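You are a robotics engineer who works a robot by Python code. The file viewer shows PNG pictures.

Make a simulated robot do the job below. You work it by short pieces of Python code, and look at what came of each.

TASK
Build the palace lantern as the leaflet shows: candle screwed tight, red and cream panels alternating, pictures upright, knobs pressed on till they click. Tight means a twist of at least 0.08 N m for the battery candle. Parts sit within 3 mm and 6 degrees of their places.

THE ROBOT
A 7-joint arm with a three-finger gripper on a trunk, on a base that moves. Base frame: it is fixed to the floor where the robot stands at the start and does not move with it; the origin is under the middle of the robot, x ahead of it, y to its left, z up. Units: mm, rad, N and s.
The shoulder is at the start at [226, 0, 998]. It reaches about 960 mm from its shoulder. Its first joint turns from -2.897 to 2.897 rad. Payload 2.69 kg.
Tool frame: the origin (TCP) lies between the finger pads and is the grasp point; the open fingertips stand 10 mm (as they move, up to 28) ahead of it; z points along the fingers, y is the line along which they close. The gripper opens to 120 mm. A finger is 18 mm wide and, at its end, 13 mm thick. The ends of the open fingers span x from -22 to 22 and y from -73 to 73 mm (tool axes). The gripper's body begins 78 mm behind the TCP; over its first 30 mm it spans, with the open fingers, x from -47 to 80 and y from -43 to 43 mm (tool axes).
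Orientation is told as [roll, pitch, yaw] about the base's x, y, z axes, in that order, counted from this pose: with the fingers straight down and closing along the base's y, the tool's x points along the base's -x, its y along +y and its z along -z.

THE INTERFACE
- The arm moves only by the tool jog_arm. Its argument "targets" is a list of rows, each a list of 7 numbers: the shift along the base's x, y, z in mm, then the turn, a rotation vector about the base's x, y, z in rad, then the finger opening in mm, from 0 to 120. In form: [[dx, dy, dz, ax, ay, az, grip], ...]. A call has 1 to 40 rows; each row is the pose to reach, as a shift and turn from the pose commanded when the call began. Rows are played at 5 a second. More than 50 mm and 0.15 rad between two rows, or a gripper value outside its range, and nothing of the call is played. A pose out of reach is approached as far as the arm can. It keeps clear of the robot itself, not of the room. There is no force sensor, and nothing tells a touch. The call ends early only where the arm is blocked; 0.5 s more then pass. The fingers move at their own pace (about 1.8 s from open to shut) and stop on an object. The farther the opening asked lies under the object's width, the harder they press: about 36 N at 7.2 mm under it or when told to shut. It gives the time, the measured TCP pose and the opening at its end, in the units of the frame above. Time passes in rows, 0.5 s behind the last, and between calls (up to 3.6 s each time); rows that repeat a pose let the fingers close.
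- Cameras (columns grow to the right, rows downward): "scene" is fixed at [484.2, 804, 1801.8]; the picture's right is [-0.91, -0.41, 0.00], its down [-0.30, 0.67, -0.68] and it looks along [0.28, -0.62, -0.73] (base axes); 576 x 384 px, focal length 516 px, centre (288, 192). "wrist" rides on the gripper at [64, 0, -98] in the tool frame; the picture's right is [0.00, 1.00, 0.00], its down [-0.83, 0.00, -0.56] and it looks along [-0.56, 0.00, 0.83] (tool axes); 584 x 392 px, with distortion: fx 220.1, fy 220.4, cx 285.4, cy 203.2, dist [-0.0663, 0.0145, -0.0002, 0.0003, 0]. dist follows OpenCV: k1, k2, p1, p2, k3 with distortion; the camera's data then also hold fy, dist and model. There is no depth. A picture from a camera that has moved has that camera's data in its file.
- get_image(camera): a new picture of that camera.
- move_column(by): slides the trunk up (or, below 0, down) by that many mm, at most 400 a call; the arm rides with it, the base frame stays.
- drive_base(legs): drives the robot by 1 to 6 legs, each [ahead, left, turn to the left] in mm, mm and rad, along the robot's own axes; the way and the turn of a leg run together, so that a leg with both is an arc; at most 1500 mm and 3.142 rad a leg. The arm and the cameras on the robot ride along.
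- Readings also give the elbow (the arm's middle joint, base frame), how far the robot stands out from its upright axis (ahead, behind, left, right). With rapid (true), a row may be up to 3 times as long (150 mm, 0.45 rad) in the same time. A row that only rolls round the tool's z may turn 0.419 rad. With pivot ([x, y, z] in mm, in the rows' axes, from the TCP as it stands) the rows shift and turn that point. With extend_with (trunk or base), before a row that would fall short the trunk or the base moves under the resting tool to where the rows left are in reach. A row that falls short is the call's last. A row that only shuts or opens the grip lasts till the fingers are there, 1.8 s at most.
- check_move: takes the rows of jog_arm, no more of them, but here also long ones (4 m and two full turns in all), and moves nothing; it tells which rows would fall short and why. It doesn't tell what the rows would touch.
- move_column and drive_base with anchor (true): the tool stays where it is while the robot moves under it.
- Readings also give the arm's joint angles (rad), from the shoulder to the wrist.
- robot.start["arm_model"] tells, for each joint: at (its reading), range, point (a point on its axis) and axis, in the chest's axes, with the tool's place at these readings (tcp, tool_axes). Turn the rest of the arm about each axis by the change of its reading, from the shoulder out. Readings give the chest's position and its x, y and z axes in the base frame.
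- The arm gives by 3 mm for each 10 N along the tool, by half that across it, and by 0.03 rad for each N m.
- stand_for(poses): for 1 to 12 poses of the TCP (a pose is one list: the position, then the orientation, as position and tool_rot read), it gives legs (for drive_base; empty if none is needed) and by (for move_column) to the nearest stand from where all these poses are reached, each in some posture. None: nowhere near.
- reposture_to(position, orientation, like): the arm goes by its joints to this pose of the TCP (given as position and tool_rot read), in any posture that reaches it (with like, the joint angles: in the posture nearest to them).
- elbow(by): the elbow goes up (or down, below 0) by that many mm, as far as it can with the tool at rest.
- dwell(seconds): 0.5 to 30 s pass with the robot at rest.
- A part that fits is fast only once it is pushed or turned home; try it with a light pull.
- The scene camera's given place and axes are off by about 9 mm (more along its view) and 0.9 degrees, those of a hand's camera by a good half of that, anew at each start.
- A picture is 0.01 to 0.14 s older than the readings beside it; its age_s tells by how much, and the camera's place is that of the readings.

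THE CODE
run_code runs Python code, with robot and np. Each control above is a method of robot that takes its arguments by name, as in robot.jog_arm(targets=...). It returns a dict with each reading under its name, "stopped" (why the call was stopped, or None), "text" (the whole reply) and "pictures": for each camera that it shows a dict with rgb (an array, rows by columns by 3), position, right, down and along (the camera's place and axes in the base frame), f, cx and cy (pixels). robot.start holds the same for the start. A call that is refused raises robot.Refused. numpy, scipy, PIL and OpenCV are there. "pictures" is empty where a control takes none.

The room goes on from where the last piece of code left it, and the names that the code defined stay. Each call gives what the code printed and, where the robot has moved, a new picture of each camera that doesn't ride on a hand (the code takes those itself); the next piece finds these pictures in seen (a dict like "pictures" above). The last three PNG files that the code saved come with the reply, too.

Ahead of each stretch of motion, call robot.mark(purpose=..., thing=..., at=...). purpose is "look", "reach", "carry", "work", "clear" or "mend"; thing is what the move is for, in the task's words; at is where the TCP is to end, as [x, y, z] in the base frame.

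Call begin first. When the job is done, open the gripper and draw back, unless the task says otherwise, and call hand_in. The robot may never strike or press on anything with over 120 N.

Request:
begin()

```text
The code runs in /workdir/runs/start0.
clock: 0.0
position: [532.4, 213.5, 980.3]
tool_rot: [-0.001, 0.0, 0.001]
width: 119.9
joint angles: [0.419, 1.717, -1.04, 2.054, -1.169, 1.955, -1.386]
elbow: [561.8, -115.5, 1070.4]
trunk travel left (down, up): [-575.0, 38.0]
robot x, y, heading: [-0.9, -2.3, -0.006]
stands out: [629.0, 306.0, 306.0, 306.0]
chest position: [124.7, 0.0, 998.0]
chest axes: [[1.0, 0.0, 0.0], [0.0, 1.0, 0.0], [0.0, 0.0, 1.0]]
at 0 s; pictures: scene
```

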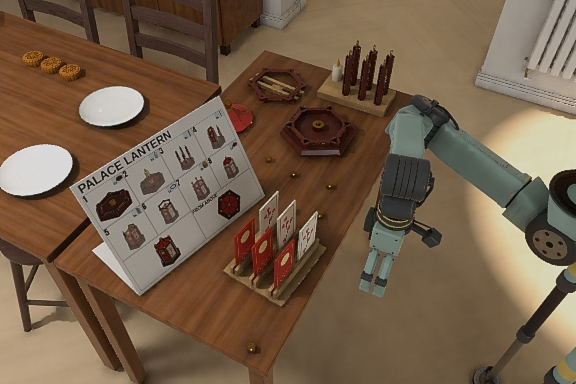

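```python
from PIL import Image
import cv2, json
print(robot.start.keys())
print(robot.start['text'])
print(robot.start['arm_model'])
s=robot.get_image(camera='scene'); w=robot.get_image(camera='wrist')
print(s.keys())
ps=s['pictures']['scene']; pw=w['pictures']['wrist']
print({k:v for k,v in ps.items() if k!='rgb'})
print({k:v for k,v in pw.items() if k!='rgb'})
def up(rgb,box,k,name):
    im=Image.fromarray(rgb)
    if box: im=im.crop(box)
    im=im.resize((int(im.width*k),int(im.height*k)),Image.LANCZOS); im.save(name)
up(ps['rgb'],(60,85,280,305),6,'a.png')
up(ps['rgb'],(210,30,420,220),6,'b.png')
up(pw['rgb'],None,2,'c.png')
```

```text
dict_keys(['stopped', 'text', 'clock', 'position', 'tool_rot', 'width', 'joint angles', 'elbow', 'trunk travel left (down, up)', 'robot x, y, heading', 'stands out', 'chest position', 'chest axes', 'pictures', 'arm_model'])
clock: 0.0
position: [532.4, 213.5, 980.3]
tool_rot: [-0.001, 0.0, 0.001]
width: 119.9
joint angles: [0.419, 1.717, -1.04, 2.054, -1.169, 1.955, -1.386]
elbow: [561.8, -115.5, 1070.4]
trunk travel left (down, up): [-575.0, 38.0]
robot x, y, heading: [-0.9, -2.3, -0.006]
stands out: [629.0, 306.0, 306.0, 306.0]
chest position: [124.7, 0.0, 998.0]
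chest axes: [[1.0, 0.0, 0.0], [0.0, 1.0, 0.0], [0.0, 0.0, 1.0]]
{'at': [0.41853, 1.71723, -1.04057, 2.05443, -1.16972, 1.95529, -1.38666], 'range': [[-2.86234, 2.86234], [-1.15192, 2.16421], [-2.56563, 2.56563], [0.03491, 2.56563], [-2.86234, 2.86234], [-2.00713, 2.00713], [-3.00197, 3.00197]], 'point': [[100.0, 0.0, 100.0], [100.0, 0.0, 0.0], [197.6, -43.4, 15.8], [435.4, -115.9, 70.2], [448.7, -10.0, 126.1], [407.2, 213.1, 218.0], [407.2, 213.1, 148.0]], 'axis': [[0.0, 0.0, -1.0], [-0.4064, -0.9137, 0.0], [0.9039, -0.4021, 0.1459], [-0.3205, -0.4109, 0.8535], [-0.1697, 0.9114, 0.375], [-0.9831, -0.183, 0.0], [0.0, 0.0, -1.0]], 'slides': [False, False, False, False, False, False, False], 'tcp': [407.2, 213.1, -17.4], 'tool_axes': [[-1.0, 0.0001, 0.0], [0.0001, 1.0, 0.0], [0.0, 0.0, -1.0]]}
dict_keys(['stopped', 'text', 'taken', 'pictures'])
{'position': array([ 484.2,  804. , 1801.8]), 'right': array([-0.9123, -0.4096,  0.    ]), 'down': array([-0.2986,  0.6651, -0.6844]), 'along': array([ 0.2804, -0.6244, -0.7291]), 'f': 515.5, 'cx': 288.0, 'cy': 192.0, 'age_s': 0.031}
{'position': array([ 468.7,  213.3, 1080.5]), 'right': array([-0.0059,  1.    , -0.0014]), 'down': array([0.8315, 0.0056, 0.5554]), 'along': array([ 0.5554,  0.0021, -0.8316]), 'f': 220.1, 'cx': 285.4, 'cy': 203.2, 'fy': 220.4, 'dist': array([-0.0663,  0.0145, -0.0002,  0.0003,  0.    ]), 'model': 'radial', 'age_s': 0.041}
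at 0 s; pictures: a.png, b.png, c.png
```

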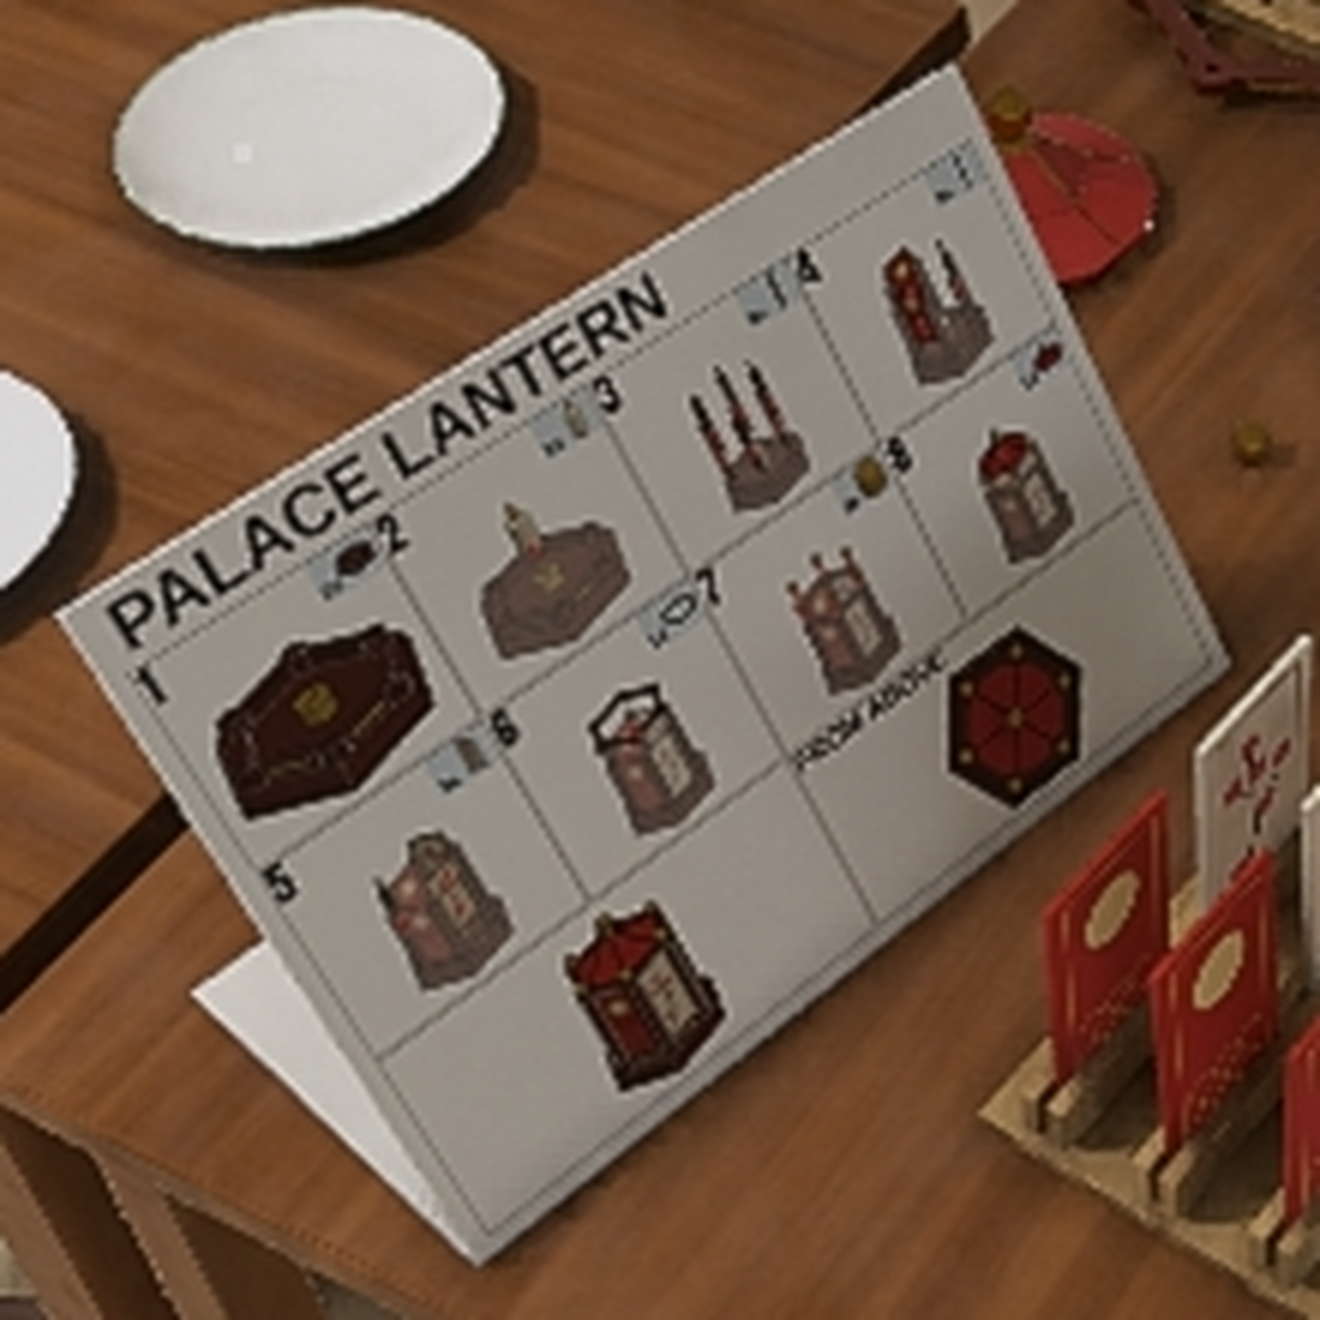

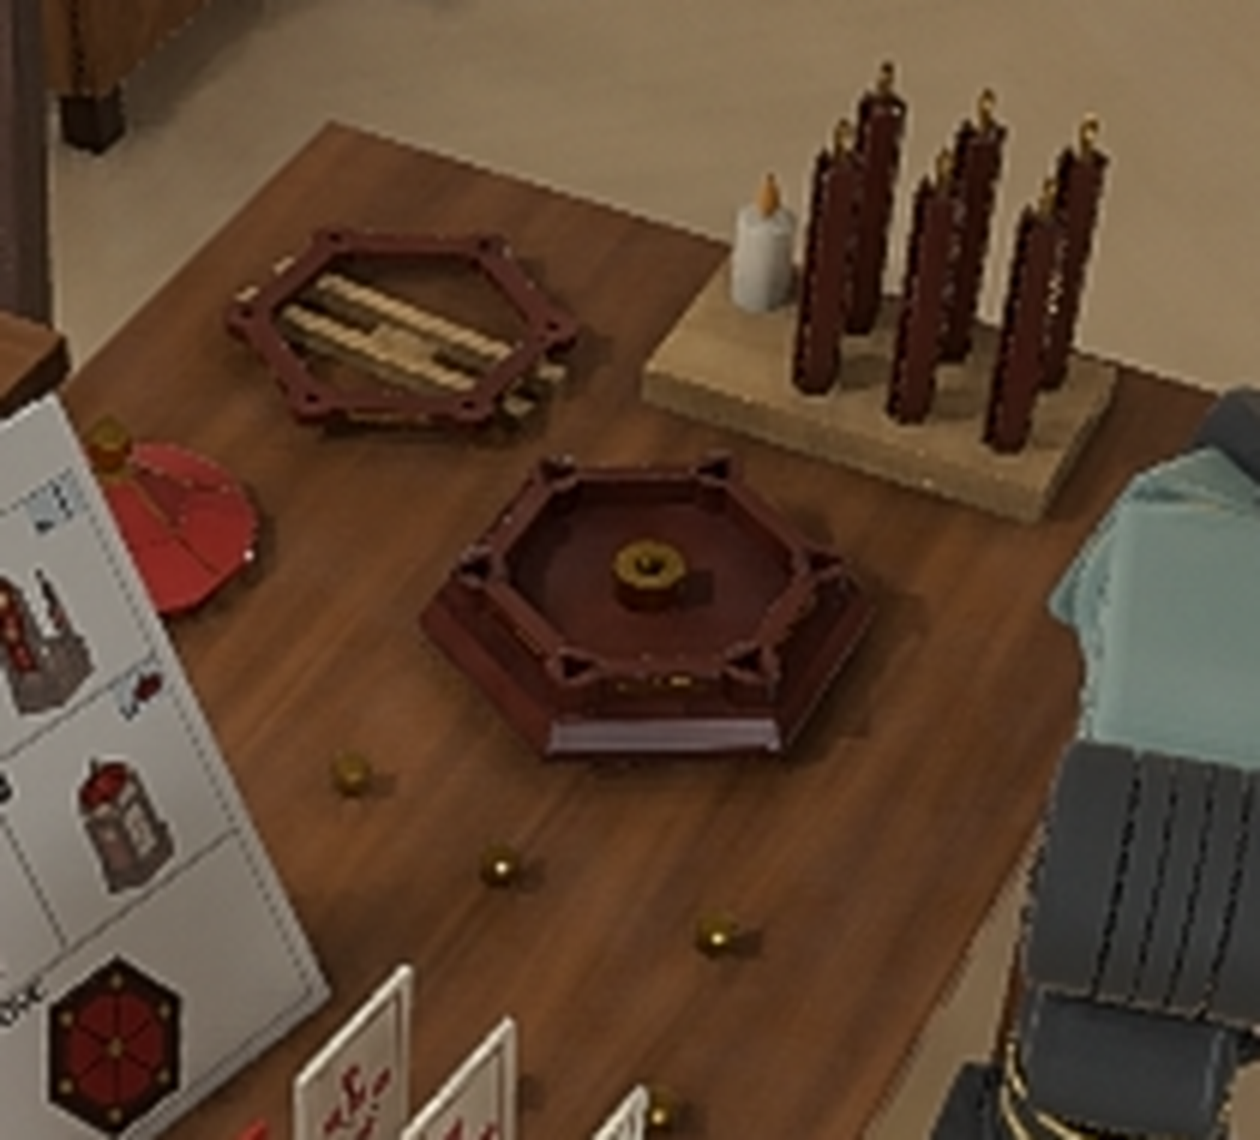

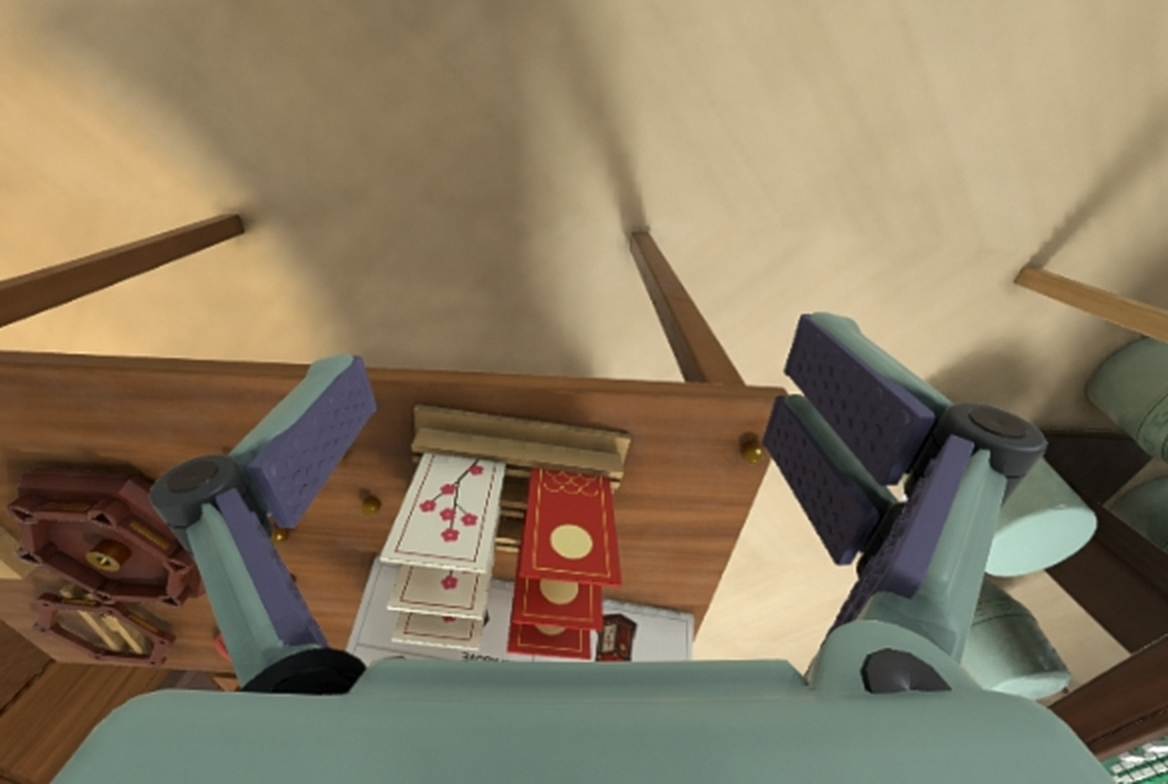

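```python
def avg(cam,n=8):
    L=[robot.get_image(camera=cam)['pictures'][cam] for i in range(n)]
    p=dict(L[-1]); p['rgb']=np.clip(np.mean([l['rgb'].astype(float) for l in L],0)+.5,0,255).astype(np.uint8); return p
S0=avg('scene',12); W0=avg('wrist',6)
src=np.float32([[69.3,187],[218.8,95.5],[265,195.3],[140,296]])
dst=np.float32([[0,0],[1500,0],[1500,1050],[0,1050]])
H=cv2.getPerspectiveTransform(src-0.5,dst)
Image.fromarray(cv2.warpPerspective(S0['rgb'],H,(1500,1050),flags=cv2.INTER_LANCZOS4)).save('a.png')
up(S0['rgb'],(200,140,400,384),5,'b.png')
up(W0['rgb'],(0,170,400,340),4,'c.png')
```

```text
at 0 s; pictures: a.png, b.png, c.png
```

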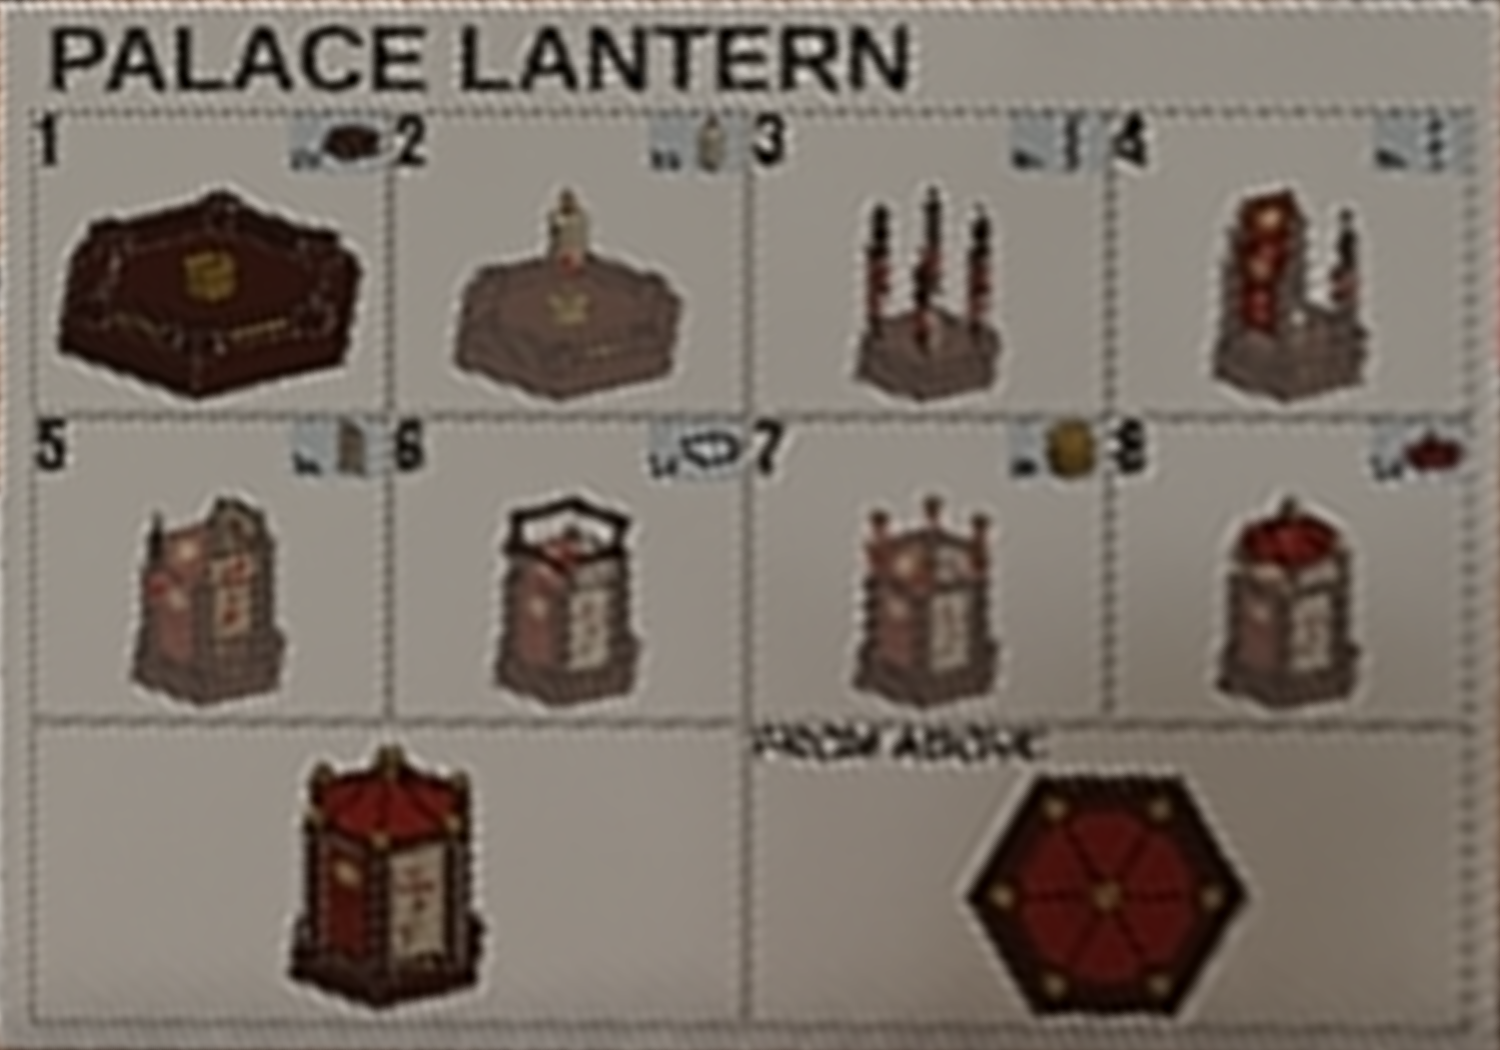

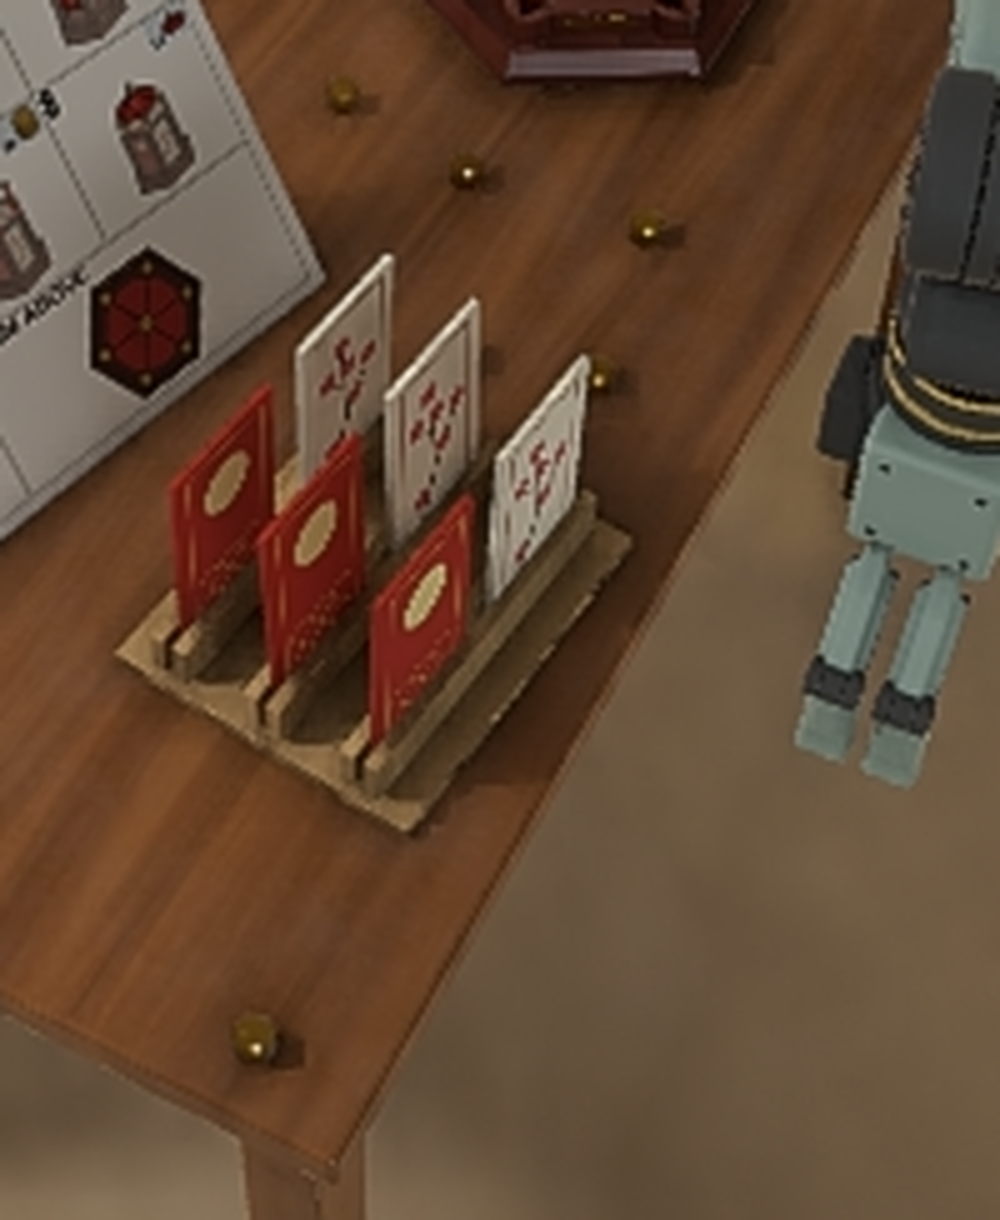

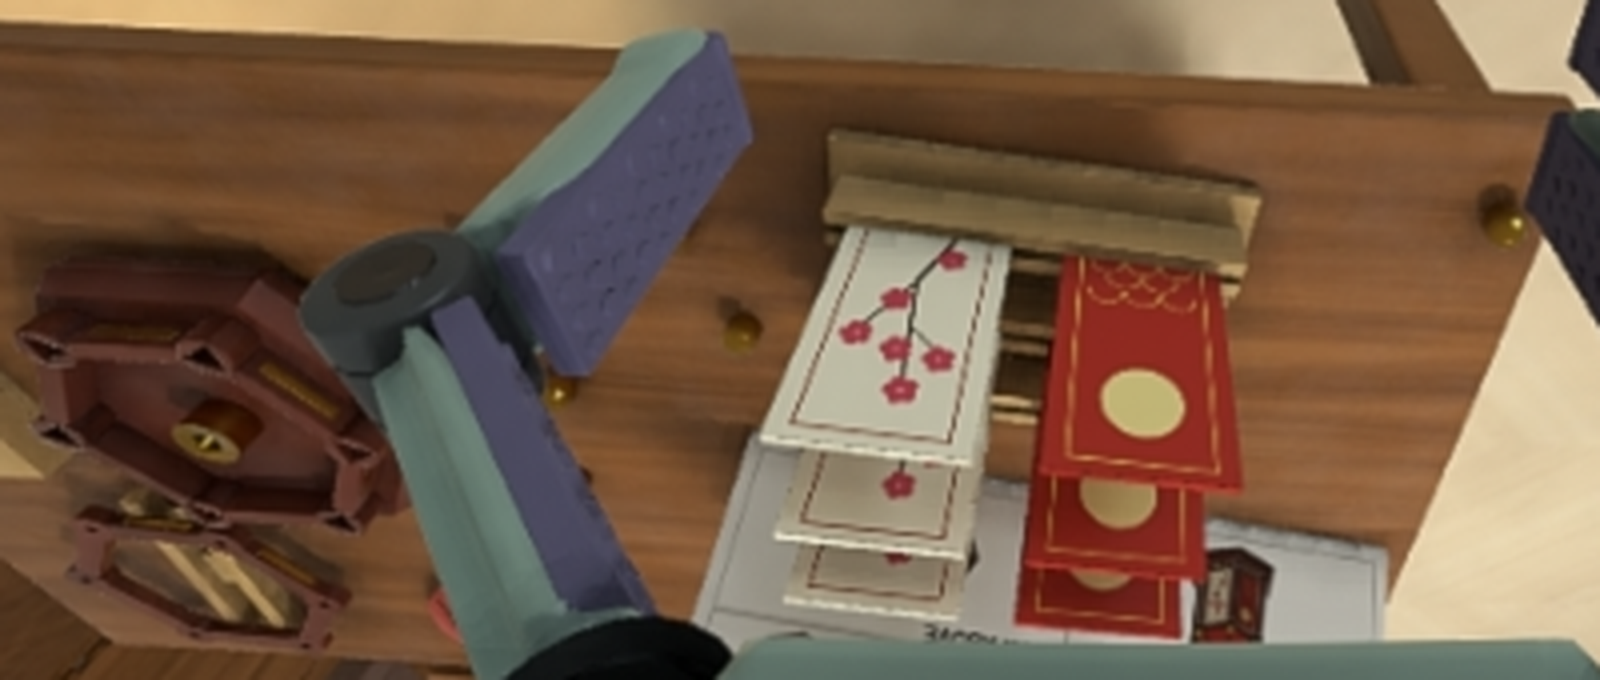

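```python
from scipy.spatial.transform import Rotation as Rot
from scipy.optimize import least_squares
np.set_printoptions(precision=2,suppress=True,linewidth=160)
def Kd(p):
    return np.array([[p['f'],0,p['cx']],[0,p.get('fy',p['f']),p['cy']],[0,0,1.]]), np.array(p.get('dist',np.zeros(5)),float)
def Rcam(p):
    R=np.array([p['right'],p['down'],p['along']],float).T
    u,_,v=np.linalg.svd(R); return u@v
def ray(p,uv):
    K,d=Kd(p)
    n=cv2.undistortPointsIter(np.array([[uv]],float),K,d,None,None,(3,50,1e-9))[0,0]
    v=Rcam(p)@np.array([n[0],n[1],1]); return np.array(p['position'],float),v/np.linalg.norm(v)
def proj(p,X):
    X=np.atleast_2d(np.array(X,float)); K,d=Kd(p)
    c=(X-p['position'])@Rcam(p); x=c[:,0]/c[:,2]; y=c[:,1]/c[:,2]; r=x*x+y*y
    k=1+d[0]*r+d[1]*r*r+d[4]*r**3
    xd=x*k+2*d[2]*x*y+d[3]*(r+2*x*x); yd=y*k+d[2]*(r+2*y*y)+2*d[3]*x*y
    return np.stack([K[0,0]*xd+K[0,2],K[1,1]*yd+K[1,2]],1)
def onz(p,uv,z):
    o,v=ray(p,uv); return o+v*(z-o[2])/v[2]
def tri(*obs):
    A=np.zeros((3,3));b=np.zeros(3)
    for p,uv in obs:
        o,v=ray(p,uv); M=np.eye(3)-np.outer(v,v); A+=M;b+=M@o
    X=np.linalg.solve(A,b)
    return X,[np.round(proj(p,X)[0]-uv,1) for p,uv in obs]
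def c2(x,y,box,k): return (box[0]+x/k,box[1]+y/k)
B=lambda x,y:c2(x,y,(200,140),5); C=lambda x,y:c2(x,y,(0,170),4); Bb=lambda x,y:c2(x,y,(210,30),6)
for n,a,b in [('knobcorner',B(255,1038),C(1503,222)),('knob4',B(597,375),C(742,330)),('knob2',B(467,173),C(558,390)),
  ('rackcorner',B(412,830),C(1260,188)),('rackc2',B(632,540),C(830,132)),('red top',B(372,605),C(1242,490)),('red top2',B(470,497),C(1038,472)),('cream top',B(498,452),C(975,463)),('cream top2',B(586,357),C(762,440)),
  ('socket',Bb(649,566),C(205,441)),('tabcorner',B(335,1165),C(1572,108))]:
    print(n,tri((S0,a),(W0,b)))
```

```text
knobcorner (array([750.29, 379.04, 764.68]), [array([4.7, 7.9]), array([-4.9,  8.7])])
knob4 (array([749.73,  30.51, 828.44]), [array([-1. ,  6.5]), array([-8.8,  5.5])])
knob2 (array([ 909.38, -168.62,  727.67]), [array([-1.8,  4.2]), array([-5.8,  2.3])])
rackcorner (array([732.98, 259.8 , 760.83]), [array([3.8, 7.9]), array([-5.4,  8.8])])
rackc2 (array([712.55,  51.28, 737.89]), [array([1. , 6.7]), array([-6.6,  6.2])])
red top (array([765.62, 241.16, 894.92]), [array([1.2, 7.7]), array([-7.1,  8.7])])
red top2 (array([755.57, 166.78, 891.37]), [array([0.1, 6.2]), array([-7. ,  6.8])])
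cream top (array([753.74, 141.41, 891.07]), [array([-0.2,  7.3]), array([-8.7,  7.8])])
cream top2 (array([744.91,  63.5 , 884.54]), [array([-1.2,  5.2]), array([-7.9,  4.9])])
socket (array([ 918.84, -381.83,  762.12]), [array([-1.8,  1.8]), array([-4.5,  0.6])])
tabcorner (array([697.52, 406.18, 746.73]), [array([5.9, 7.4]), array([-4.7,  9.4])])
at 0 s; pictures: none, as the robot has not moved
```

```python
for n,uv in [('leaf bl',(140,296)),('leaf br',(265,195.3)),('knobc',B(255,1038)),('k1',B(342,95)),('k2',B(467,173)),('k3',B(647,232)),('k4',B(597,375)),('base',Bb(649,620)),('tabcorner',B(335,1165)),('tabfar',Bb(332,122)),('ring',Bb(400,360)),('roof',Bb(130,530)),('blockA',Bb(645,400)),('blockB',Bb(1035,522))]:
    print(n,onz(S0,uv,750))
for z in (950,980,1010):
    print(z,onz(S0,(69.3,187),z),onz(S0,(218.8,95.5),z))
print(robot.check_move(targets=[[200,-30,120,0,-0.4,0,120]]))
```

```text
leaf bl [1068.87  352.06  750.  ]
leaf br [941.87 -59.07 750.  ]
knobc [771.64 360.85 750.  ]
k1 [ 997.1 -195.8  750. ]
k2 [ 902.68 -166.07  750.  ]
k3 [ 790.77 -164.51  750.  ]
k4 [777.01 -54.   750.  ]
base [ 905.7  -365.48  750.  ]
tabcorner [714.96 398.03 750.  ]
tabfar [1266.83 -730.3   750.  ]
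ring [1121.15 -519.46  750.  ]
roof [1188.53 -320.11  750.  ]
blockA [ 978.9  -541.64  750.  ]
blockB [ 745.81 -526.38  750.  ]
950 [1274.52  265.09  950.  ] [1134.4  -179.55  950.  ]
980 [1246.68  284.07  980.  ] [1111.5  -144.91  980.  ]
1010 [1218.85  303.05 1010.  ] [1088.6  -110.27 1010.  ]
{'stopped': None, 'text': 'every row is in reach', 'every row is in reach': '', 'pictures': {}}
at 0 s; pictures: scene
```

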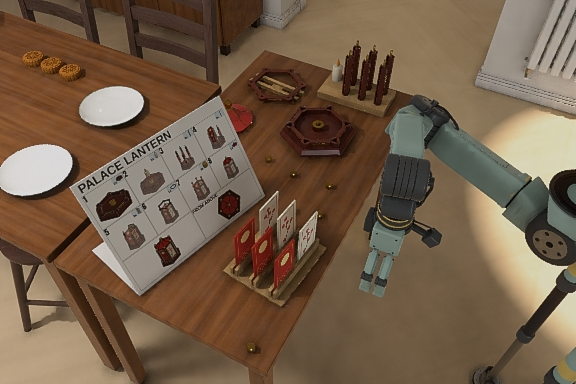

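```python
for uv in [B(335,1165),B(680,560),B(860,240),B(945,80),Bb(1215,395)]: print(onz(S0,uv,750))
poses=[[760,370,765,0,0,0],[1190,-320,800,0,0,0],[1150,-540,780,0,0,0],[790,-600,880,0,0,0],[905,-365,1080,0,0,0],[905,-365,820,0,0,0],[870,240,880,0,0,1.57]]
print(robot.stand_for(poses=poses))
AM=robot.start['arm_model']
def fk(q):
    R=np.eye(3);t=np.zeros(3);pts=[]
    for i in range(7):
        a=np.array(AM['axis'][i],float);a/=np.linalg.norm(a);p=np.array(AM['point'][i],float)
        pts.append(R@p+t)
        Ri=Rot.from_rotvec(a*(q[i]-AM['at'][i])).as_matrix()
        t=R@(p-Ri@p)+t;R=R@Ri
    return R@np.array(AM['tcp'])+t,R@np.array(AM['tool_axes']).T,pts
print(fk(AM['at']))
P=np.array(AM['point']);print(np.linalg.norm(P[3]-P[1]),np.linalg.norm(P[5]-P[3]))
```

```text
[714.96 398.03 750.  ]
[693.14  43.05 750.  ]
[ 678.97 -207.86  750.  ]
[ 673.29 -355.55  750.  ]
[ 686.62 -678.    750.  ]
{'stopped': None, 'text': 'legs: [[450.0, -225.0, 0.0]]\nby: 0.0', 'legs': [[450.0, -225.0, 0.0]], 'by': 0.0, 'pictures': {}}
(array([407.2, 213.1, -17.4]), array([[-1.,  0.,  0.],
       [ 0.,  1.,  0.],
       [ 0.,  0., -1.]]), [array([100.,   0., 100.]), array([100.,   0.,   0.]), array([197.6, -43.4,  15.8]), array([ 435.4, -115.9,   70.2]), array([448.7, -10. , 126.1]), array([407.2, 213.1, 218. ]), array([407.2, 213.1, 148. ])])
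361.73748768962275 361.7749023909757
at 0 s; pictures: scene
```

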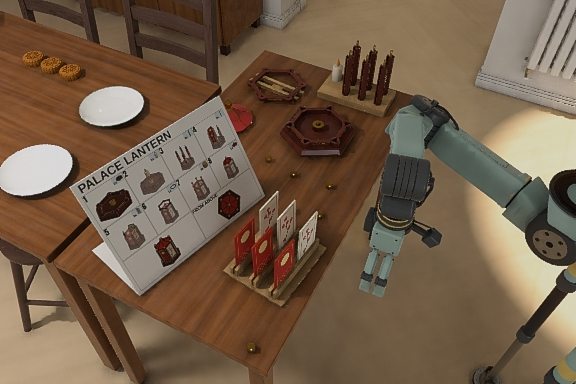

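```python
R0=np.diag([-1.,1,-1])
def Rt(rpy): return Rot.from_euler('xyz',rpy).as_matrix()@R0
lo=np.array(AM['range'])[:,0];hi=np.array(AM['range'])[:,1]
def ik(pos,R,chest,q0,w=0.02):
    def f(q):
        p,Rq,_=fk(q)
        return np.r_[(p+chest-pos)/10,Rot.from_matrix(Rq@R.T).as_rotvec()*30,w*((q-(lo+hi)/2)/(hi-lo)*2)**3*5]
    r=least_squares(f,np.clip(q0,lo+1e-3,hi-1e-3),bounds=(lo,hi),max_nfev=60)
    return r.x,np.linalg.norm(r.fun[:6])
for st in [(340,-200),(400,-200),(450,-225)]:
    ch=np.array([st[0]+125,st[1],998.])
    print(st)
    for p in poses:
        q,e=ik(np.array(p[:3],float),Rt(p[3:]),ch,np.array(AM['at']))
        print('  ',p,q,round(e,2),fk(q)[2][3]+ch)
for p in poses: print(robot.stand_for(poses=[p])['text'].replace('\n',' '))
```

```text
(340, -200)
   [760, 370, 765, 0, 0, 0] [-0.56  1.63 -1.64  1.37 -1.5   1.52 -1.22] 0.0 [ 851.2    20.34 1017.81]
   [1190, -320, 800, 0, 0, 0] [ 0.78  1.66 -1.59  1.18 -1.48  1.58 -2.74] 0.0 [ 844.63 -427.47 1028.33]
   [1150, -540, 780, 0, 0, 0] [ 1.07  1.62 -1.6   1.14 -1.57  1.54 -3.  ] 3.57 [ 767.91 -499.06 1013.47]
   [790, -600, 880, 0, 0, 0] [ 1.92  1.45 -1.16  1.99 -1.54  2.01 -3.  ] 4.22 [ 471.64 -548.31  969.35]
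   [905, -365, 1080, 0, 0, 0] [ 1.5   1.98 -0.99  1.84 -0.98  1.97 -2.56] 0.0 [ 618.46 -519.97 1158.04]
   [905, -365, 820, 0, 0, 0] [ 1.58  1.7  -1.47  2.22 -1.4   1.57 -2.49] 0.0 [ 598.28 -556.69 1048.15]
   [870, 240, 880, 0, 0, 1.57] [-0.14  1.75 -1.44  1.62 -1.39  1.69 -2.93] 0.0 [ 910.23 -116.13 1066.09]
(400, -200)
   [760, 370, 765, 0, 0, 0] [-0.62  1.64 -1.64  1.45 -1.5   1.51 -1.08] 0.0 [ 898.16   36.18 1019.26]
   [1190, -320, 800, 0, 0, 0] [ 0.95  1.67 -1.58  1.48 -1.47  1.57 -2.61] 0.0 [ 861.47 -471.47 1033.24]
   [1150, -540, 780, 0, 0, 0] [ 1.22  1.6  -1.56  1.32 -1.57  1.58 -3.  ] 1.76 [ 780.86 -526.26 1008.63]
   [790, -600, 880, 0, 0, 0] [ 2.07  1.46 -1.16  2.09 -1.5   2.01 -3.  ] 5.55 [ 481.64 -531.04  971.28]
   [905, -365, 1080, 0, 0, 0] [ 1.66  1.96 -0.88  1.98 -0.89  1.97 -2.54] 0.0 [ 623.79 -526.08 1154.59]
   [905, -365, 820, 0, 0, 0] [ 1.74  1.69 -1.43  2.39 -1.38  1.57 -2.48] 0.0 [ 598.72 -557.37 1047.46]
   [870, 240, 880, 0, 0, 1.57] [-0.17  1.75 -1.42  1.74 -1.36  1.68 -2.77] 0.0 [ 966.89 -105.44 1068.88]
(450, -225)
   [760, 370, 765, 0, 0, 0] [-0.74  1.63 -1.64  1.38 -1.5   1.51 -1.03] 0.0 [ 915.97   44.05 1017.98]
   [1190, -320, 800, 0, 0, 0] [ 1.04  1.68 -1.57  1.71 -1.46  1.56 -2.47] 0.0 [ 886.05 -516.19 1036.93]
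   [1150, -540, 780, 0, 0, 0] [ 1.35  1.64 -1.6   1.52 -1.5   1.55 -2.97] 0.0 [ 789.32 -567.39 1021.55]
   [790, -600, 880, 0, 0, 0] [ 2.2   1.46 -1.15  2.22 -1.43  2.01 -3.  ] 5.6 [ 488.13 -533.57  971.18]
   [905, -365, 1080, 0, 0, 0] [ 1.75  1.94 -0.77  2.11 -0.78  1.97 -2.45] 0.0 [ 640.97 -550.59 1151.91]
   [905, -365, 820, 0, 0, 0] [ 1.84  1.69 -1.39  2.56 -1.35  1.57 -2.42] 0.0 [ 612.67 -577.95 1046.93]
   [870, 240, 880, 0, 0, 1.57] [-0.28  1.76 -1.43  1.74 -1.36  1.67 -2.66] 0.0 [1003.88  -93.11 1070.76]
legs: [[75.0, 75.0, 0.0]] by: 0.0
legs: [[450.0, -75.0, 0.0]] by: 0.0
legs: [[450.0, -225.0, 0.0]] by: 0.0
legs: [[225.0, -150.0, 0.0]] by: 0.0
legs: [[300.0, -75.0, 0.0]] by: 0.0
legs: [[150.0, -150.0, 0.0]] by: 0.0
legs: [[150.0, 0.0, 0.0]] by: 0.0
at 0 s; pictures: scene
```

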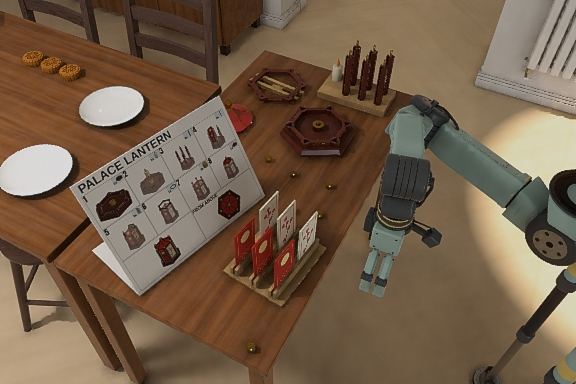

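```python
LOG=[]
def show(r):
    print({k:r[k] for k in ['stopped','clock','position','tool_rot','width','joint angles','elbow','robot x, y, heading','chest position'] if k in r})
robot.mark(purpose='look',thing='leaflet',at=[882,13,980])
r=robot.drive_base(legs=[[350,-200,0]]); show(r); last=r
W1=avg('wrist',4); up(W1['rgb'],None,2.5,'a.png')
print({k:v for k,v in W1.items() if k!='rgb'})
```

```text
{'stopped': None, 'clock': 2.8, 'position': [886.4, 15.3, 980.8], 'tool_rot': [0.0, -0.001, 0.005], 'width': 119.9, 'joint angles': [0.419, 1.717, -1.04, 2.054, -1.169, 1.955, -1.386], 'elbow': [918.1, -314.5, 1068.9], 'robot x, y, heading': [355.2, -196.5, 0.006], 'chest position': [480.1, -198.9, 997.2]}
{'position': array([ 822.6,   13.9, 1080.9]), 'right': array([-0.01,  1.  , -0.  ]), 'down': array([0.83, 0.01, 0.56]), 'along': array([ 0.56,  0.  , -0.83]), 'f': 220.1, 'cx': 285.4, 'cy': 203.2, 'fy': 220.4, 'dist': array([-0.07,  0.01, -0.  ,  0.  ,  0.  ]), 'model': 'radial', 'age_s': 0.04}
at 3 s; pictures: scene, a.png
```

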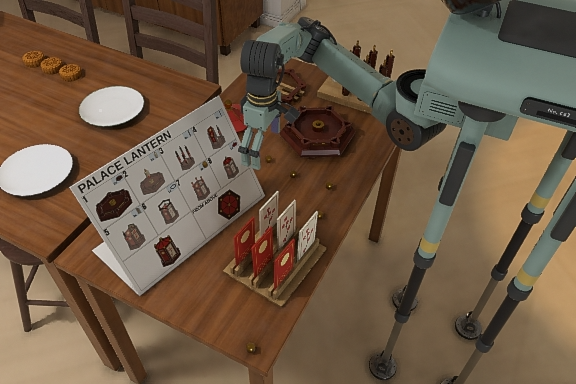

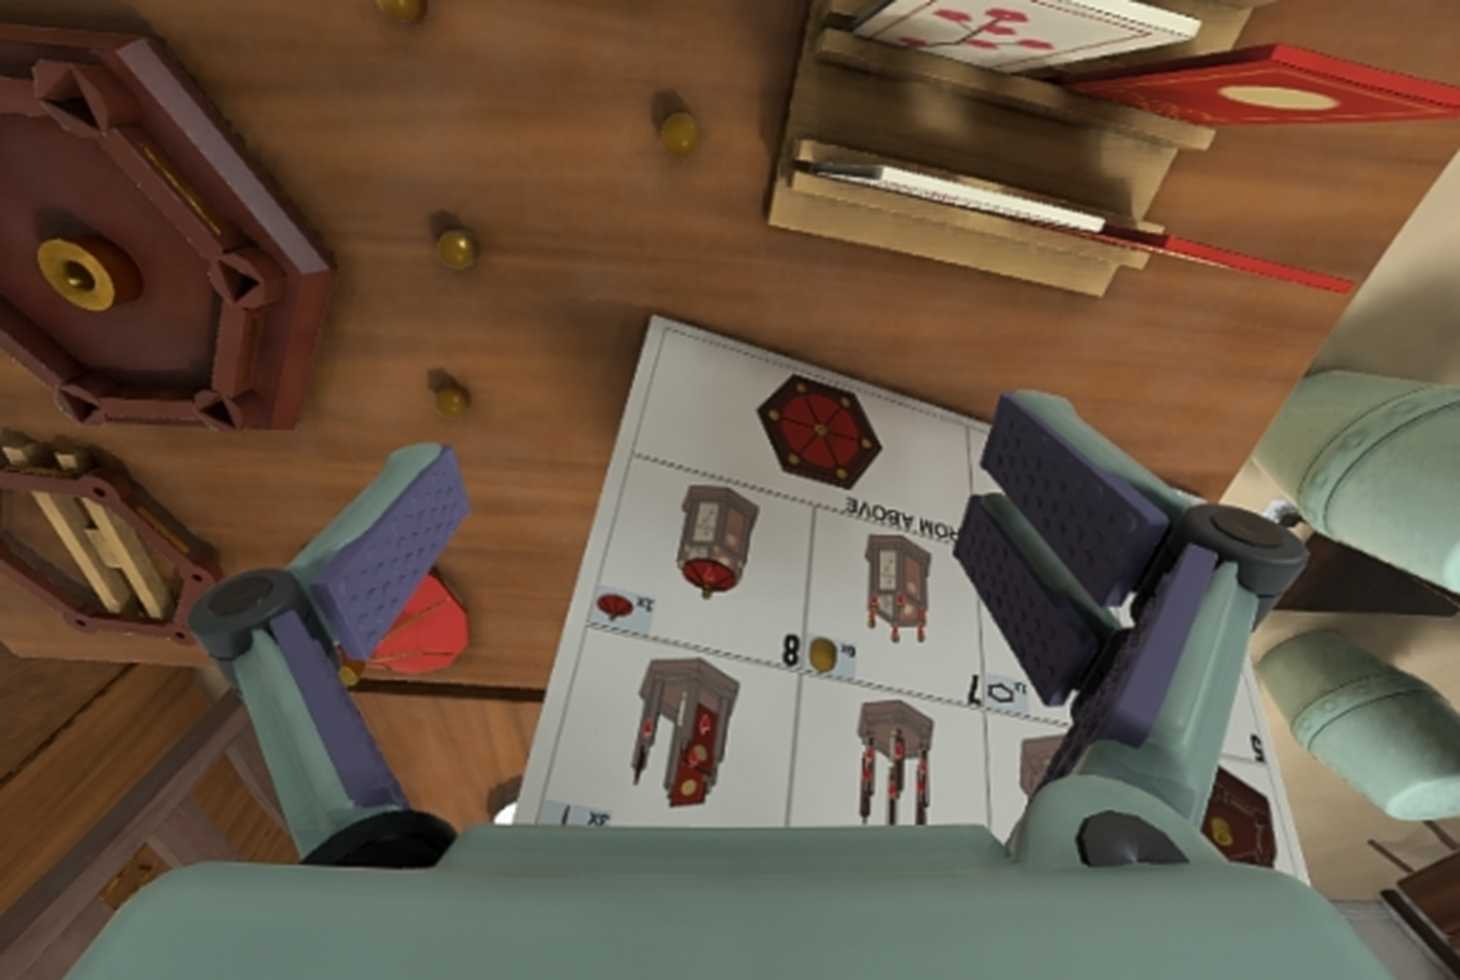

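```python
W1=avg('wrist',10); S1=avg('scene',8)
im=Image.fromarray(W1['rgb']).crop((200,140,420,335)).rotate(180).resize((220*6,195*6),Image.LANCZOS); im.save('a.png')
up(W1['rgb'],(0,0,200,270),5,'b.png')
np.set_printoptions(precision=4)
print({k:v for k,v in W1.items() if k!='rgb'})
np.set_printoptions(precision=2)
D=lambda x,y:(x/2.5,y/2.5)
for n,a,b in [('k2',C(558,390),D(455,247)),('socket',C(205,441),D(76,273)),('redtop3',C(1017,622),D(1168,241)),('redtop3b',C(1180,636),D(1351,287)),('cr3',C(785,600),D(880,175)),('cr3b',C(960,615),D(1105,220))]:
    print(n,tri((W0,a),(W1,b)))
```

```text
{'position': array([ 822.6,   13.9, 1080.9]), 'right': array([-0.0065,  1.    , -0.0005]), 'down': array([0.8314, 0.0057, 0.5556]), 'along': array([ 0.5556,  0.0032, -0.8314]), 'f': 220.1, 'cx': 285.4, 'cy': 203.2, 'fy': 220.4, 'dist': array([-0.0663,  0.0145, -0.0002,  0.0003,  0.    ]), 'model': 'radial', 'age_s': 0.04}
k2 (array([ 869.55, -127.41,  752.41]), [array([-1.3, -0.1]), array([2.1, 0.8])])
socket (array([ 870.92, -311.79,  795.1 ]), [array([-1.3,  0.3]), array([2.5, 0.4])])
redtop3 (array([844.02, 162.11, 891.62]), [array([-0.1, -0.2]), array([0.4, 0.3])])
redtop3b (array([855.54, 232.25, 892.32]), [array([0.2, 0.4]), array([-0.9, -0.4])])
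cr3 (array([829.14,  65.11, 891.71]), [array([-0.7, -0.4]), array([1.5, 1. ])])
cr3b (array([838.72, 138.44, 891.71]), [array([-0.2, -0.2]), array([0.4, 0.3])])
at 3 s; pictures: a.png, b.png
```

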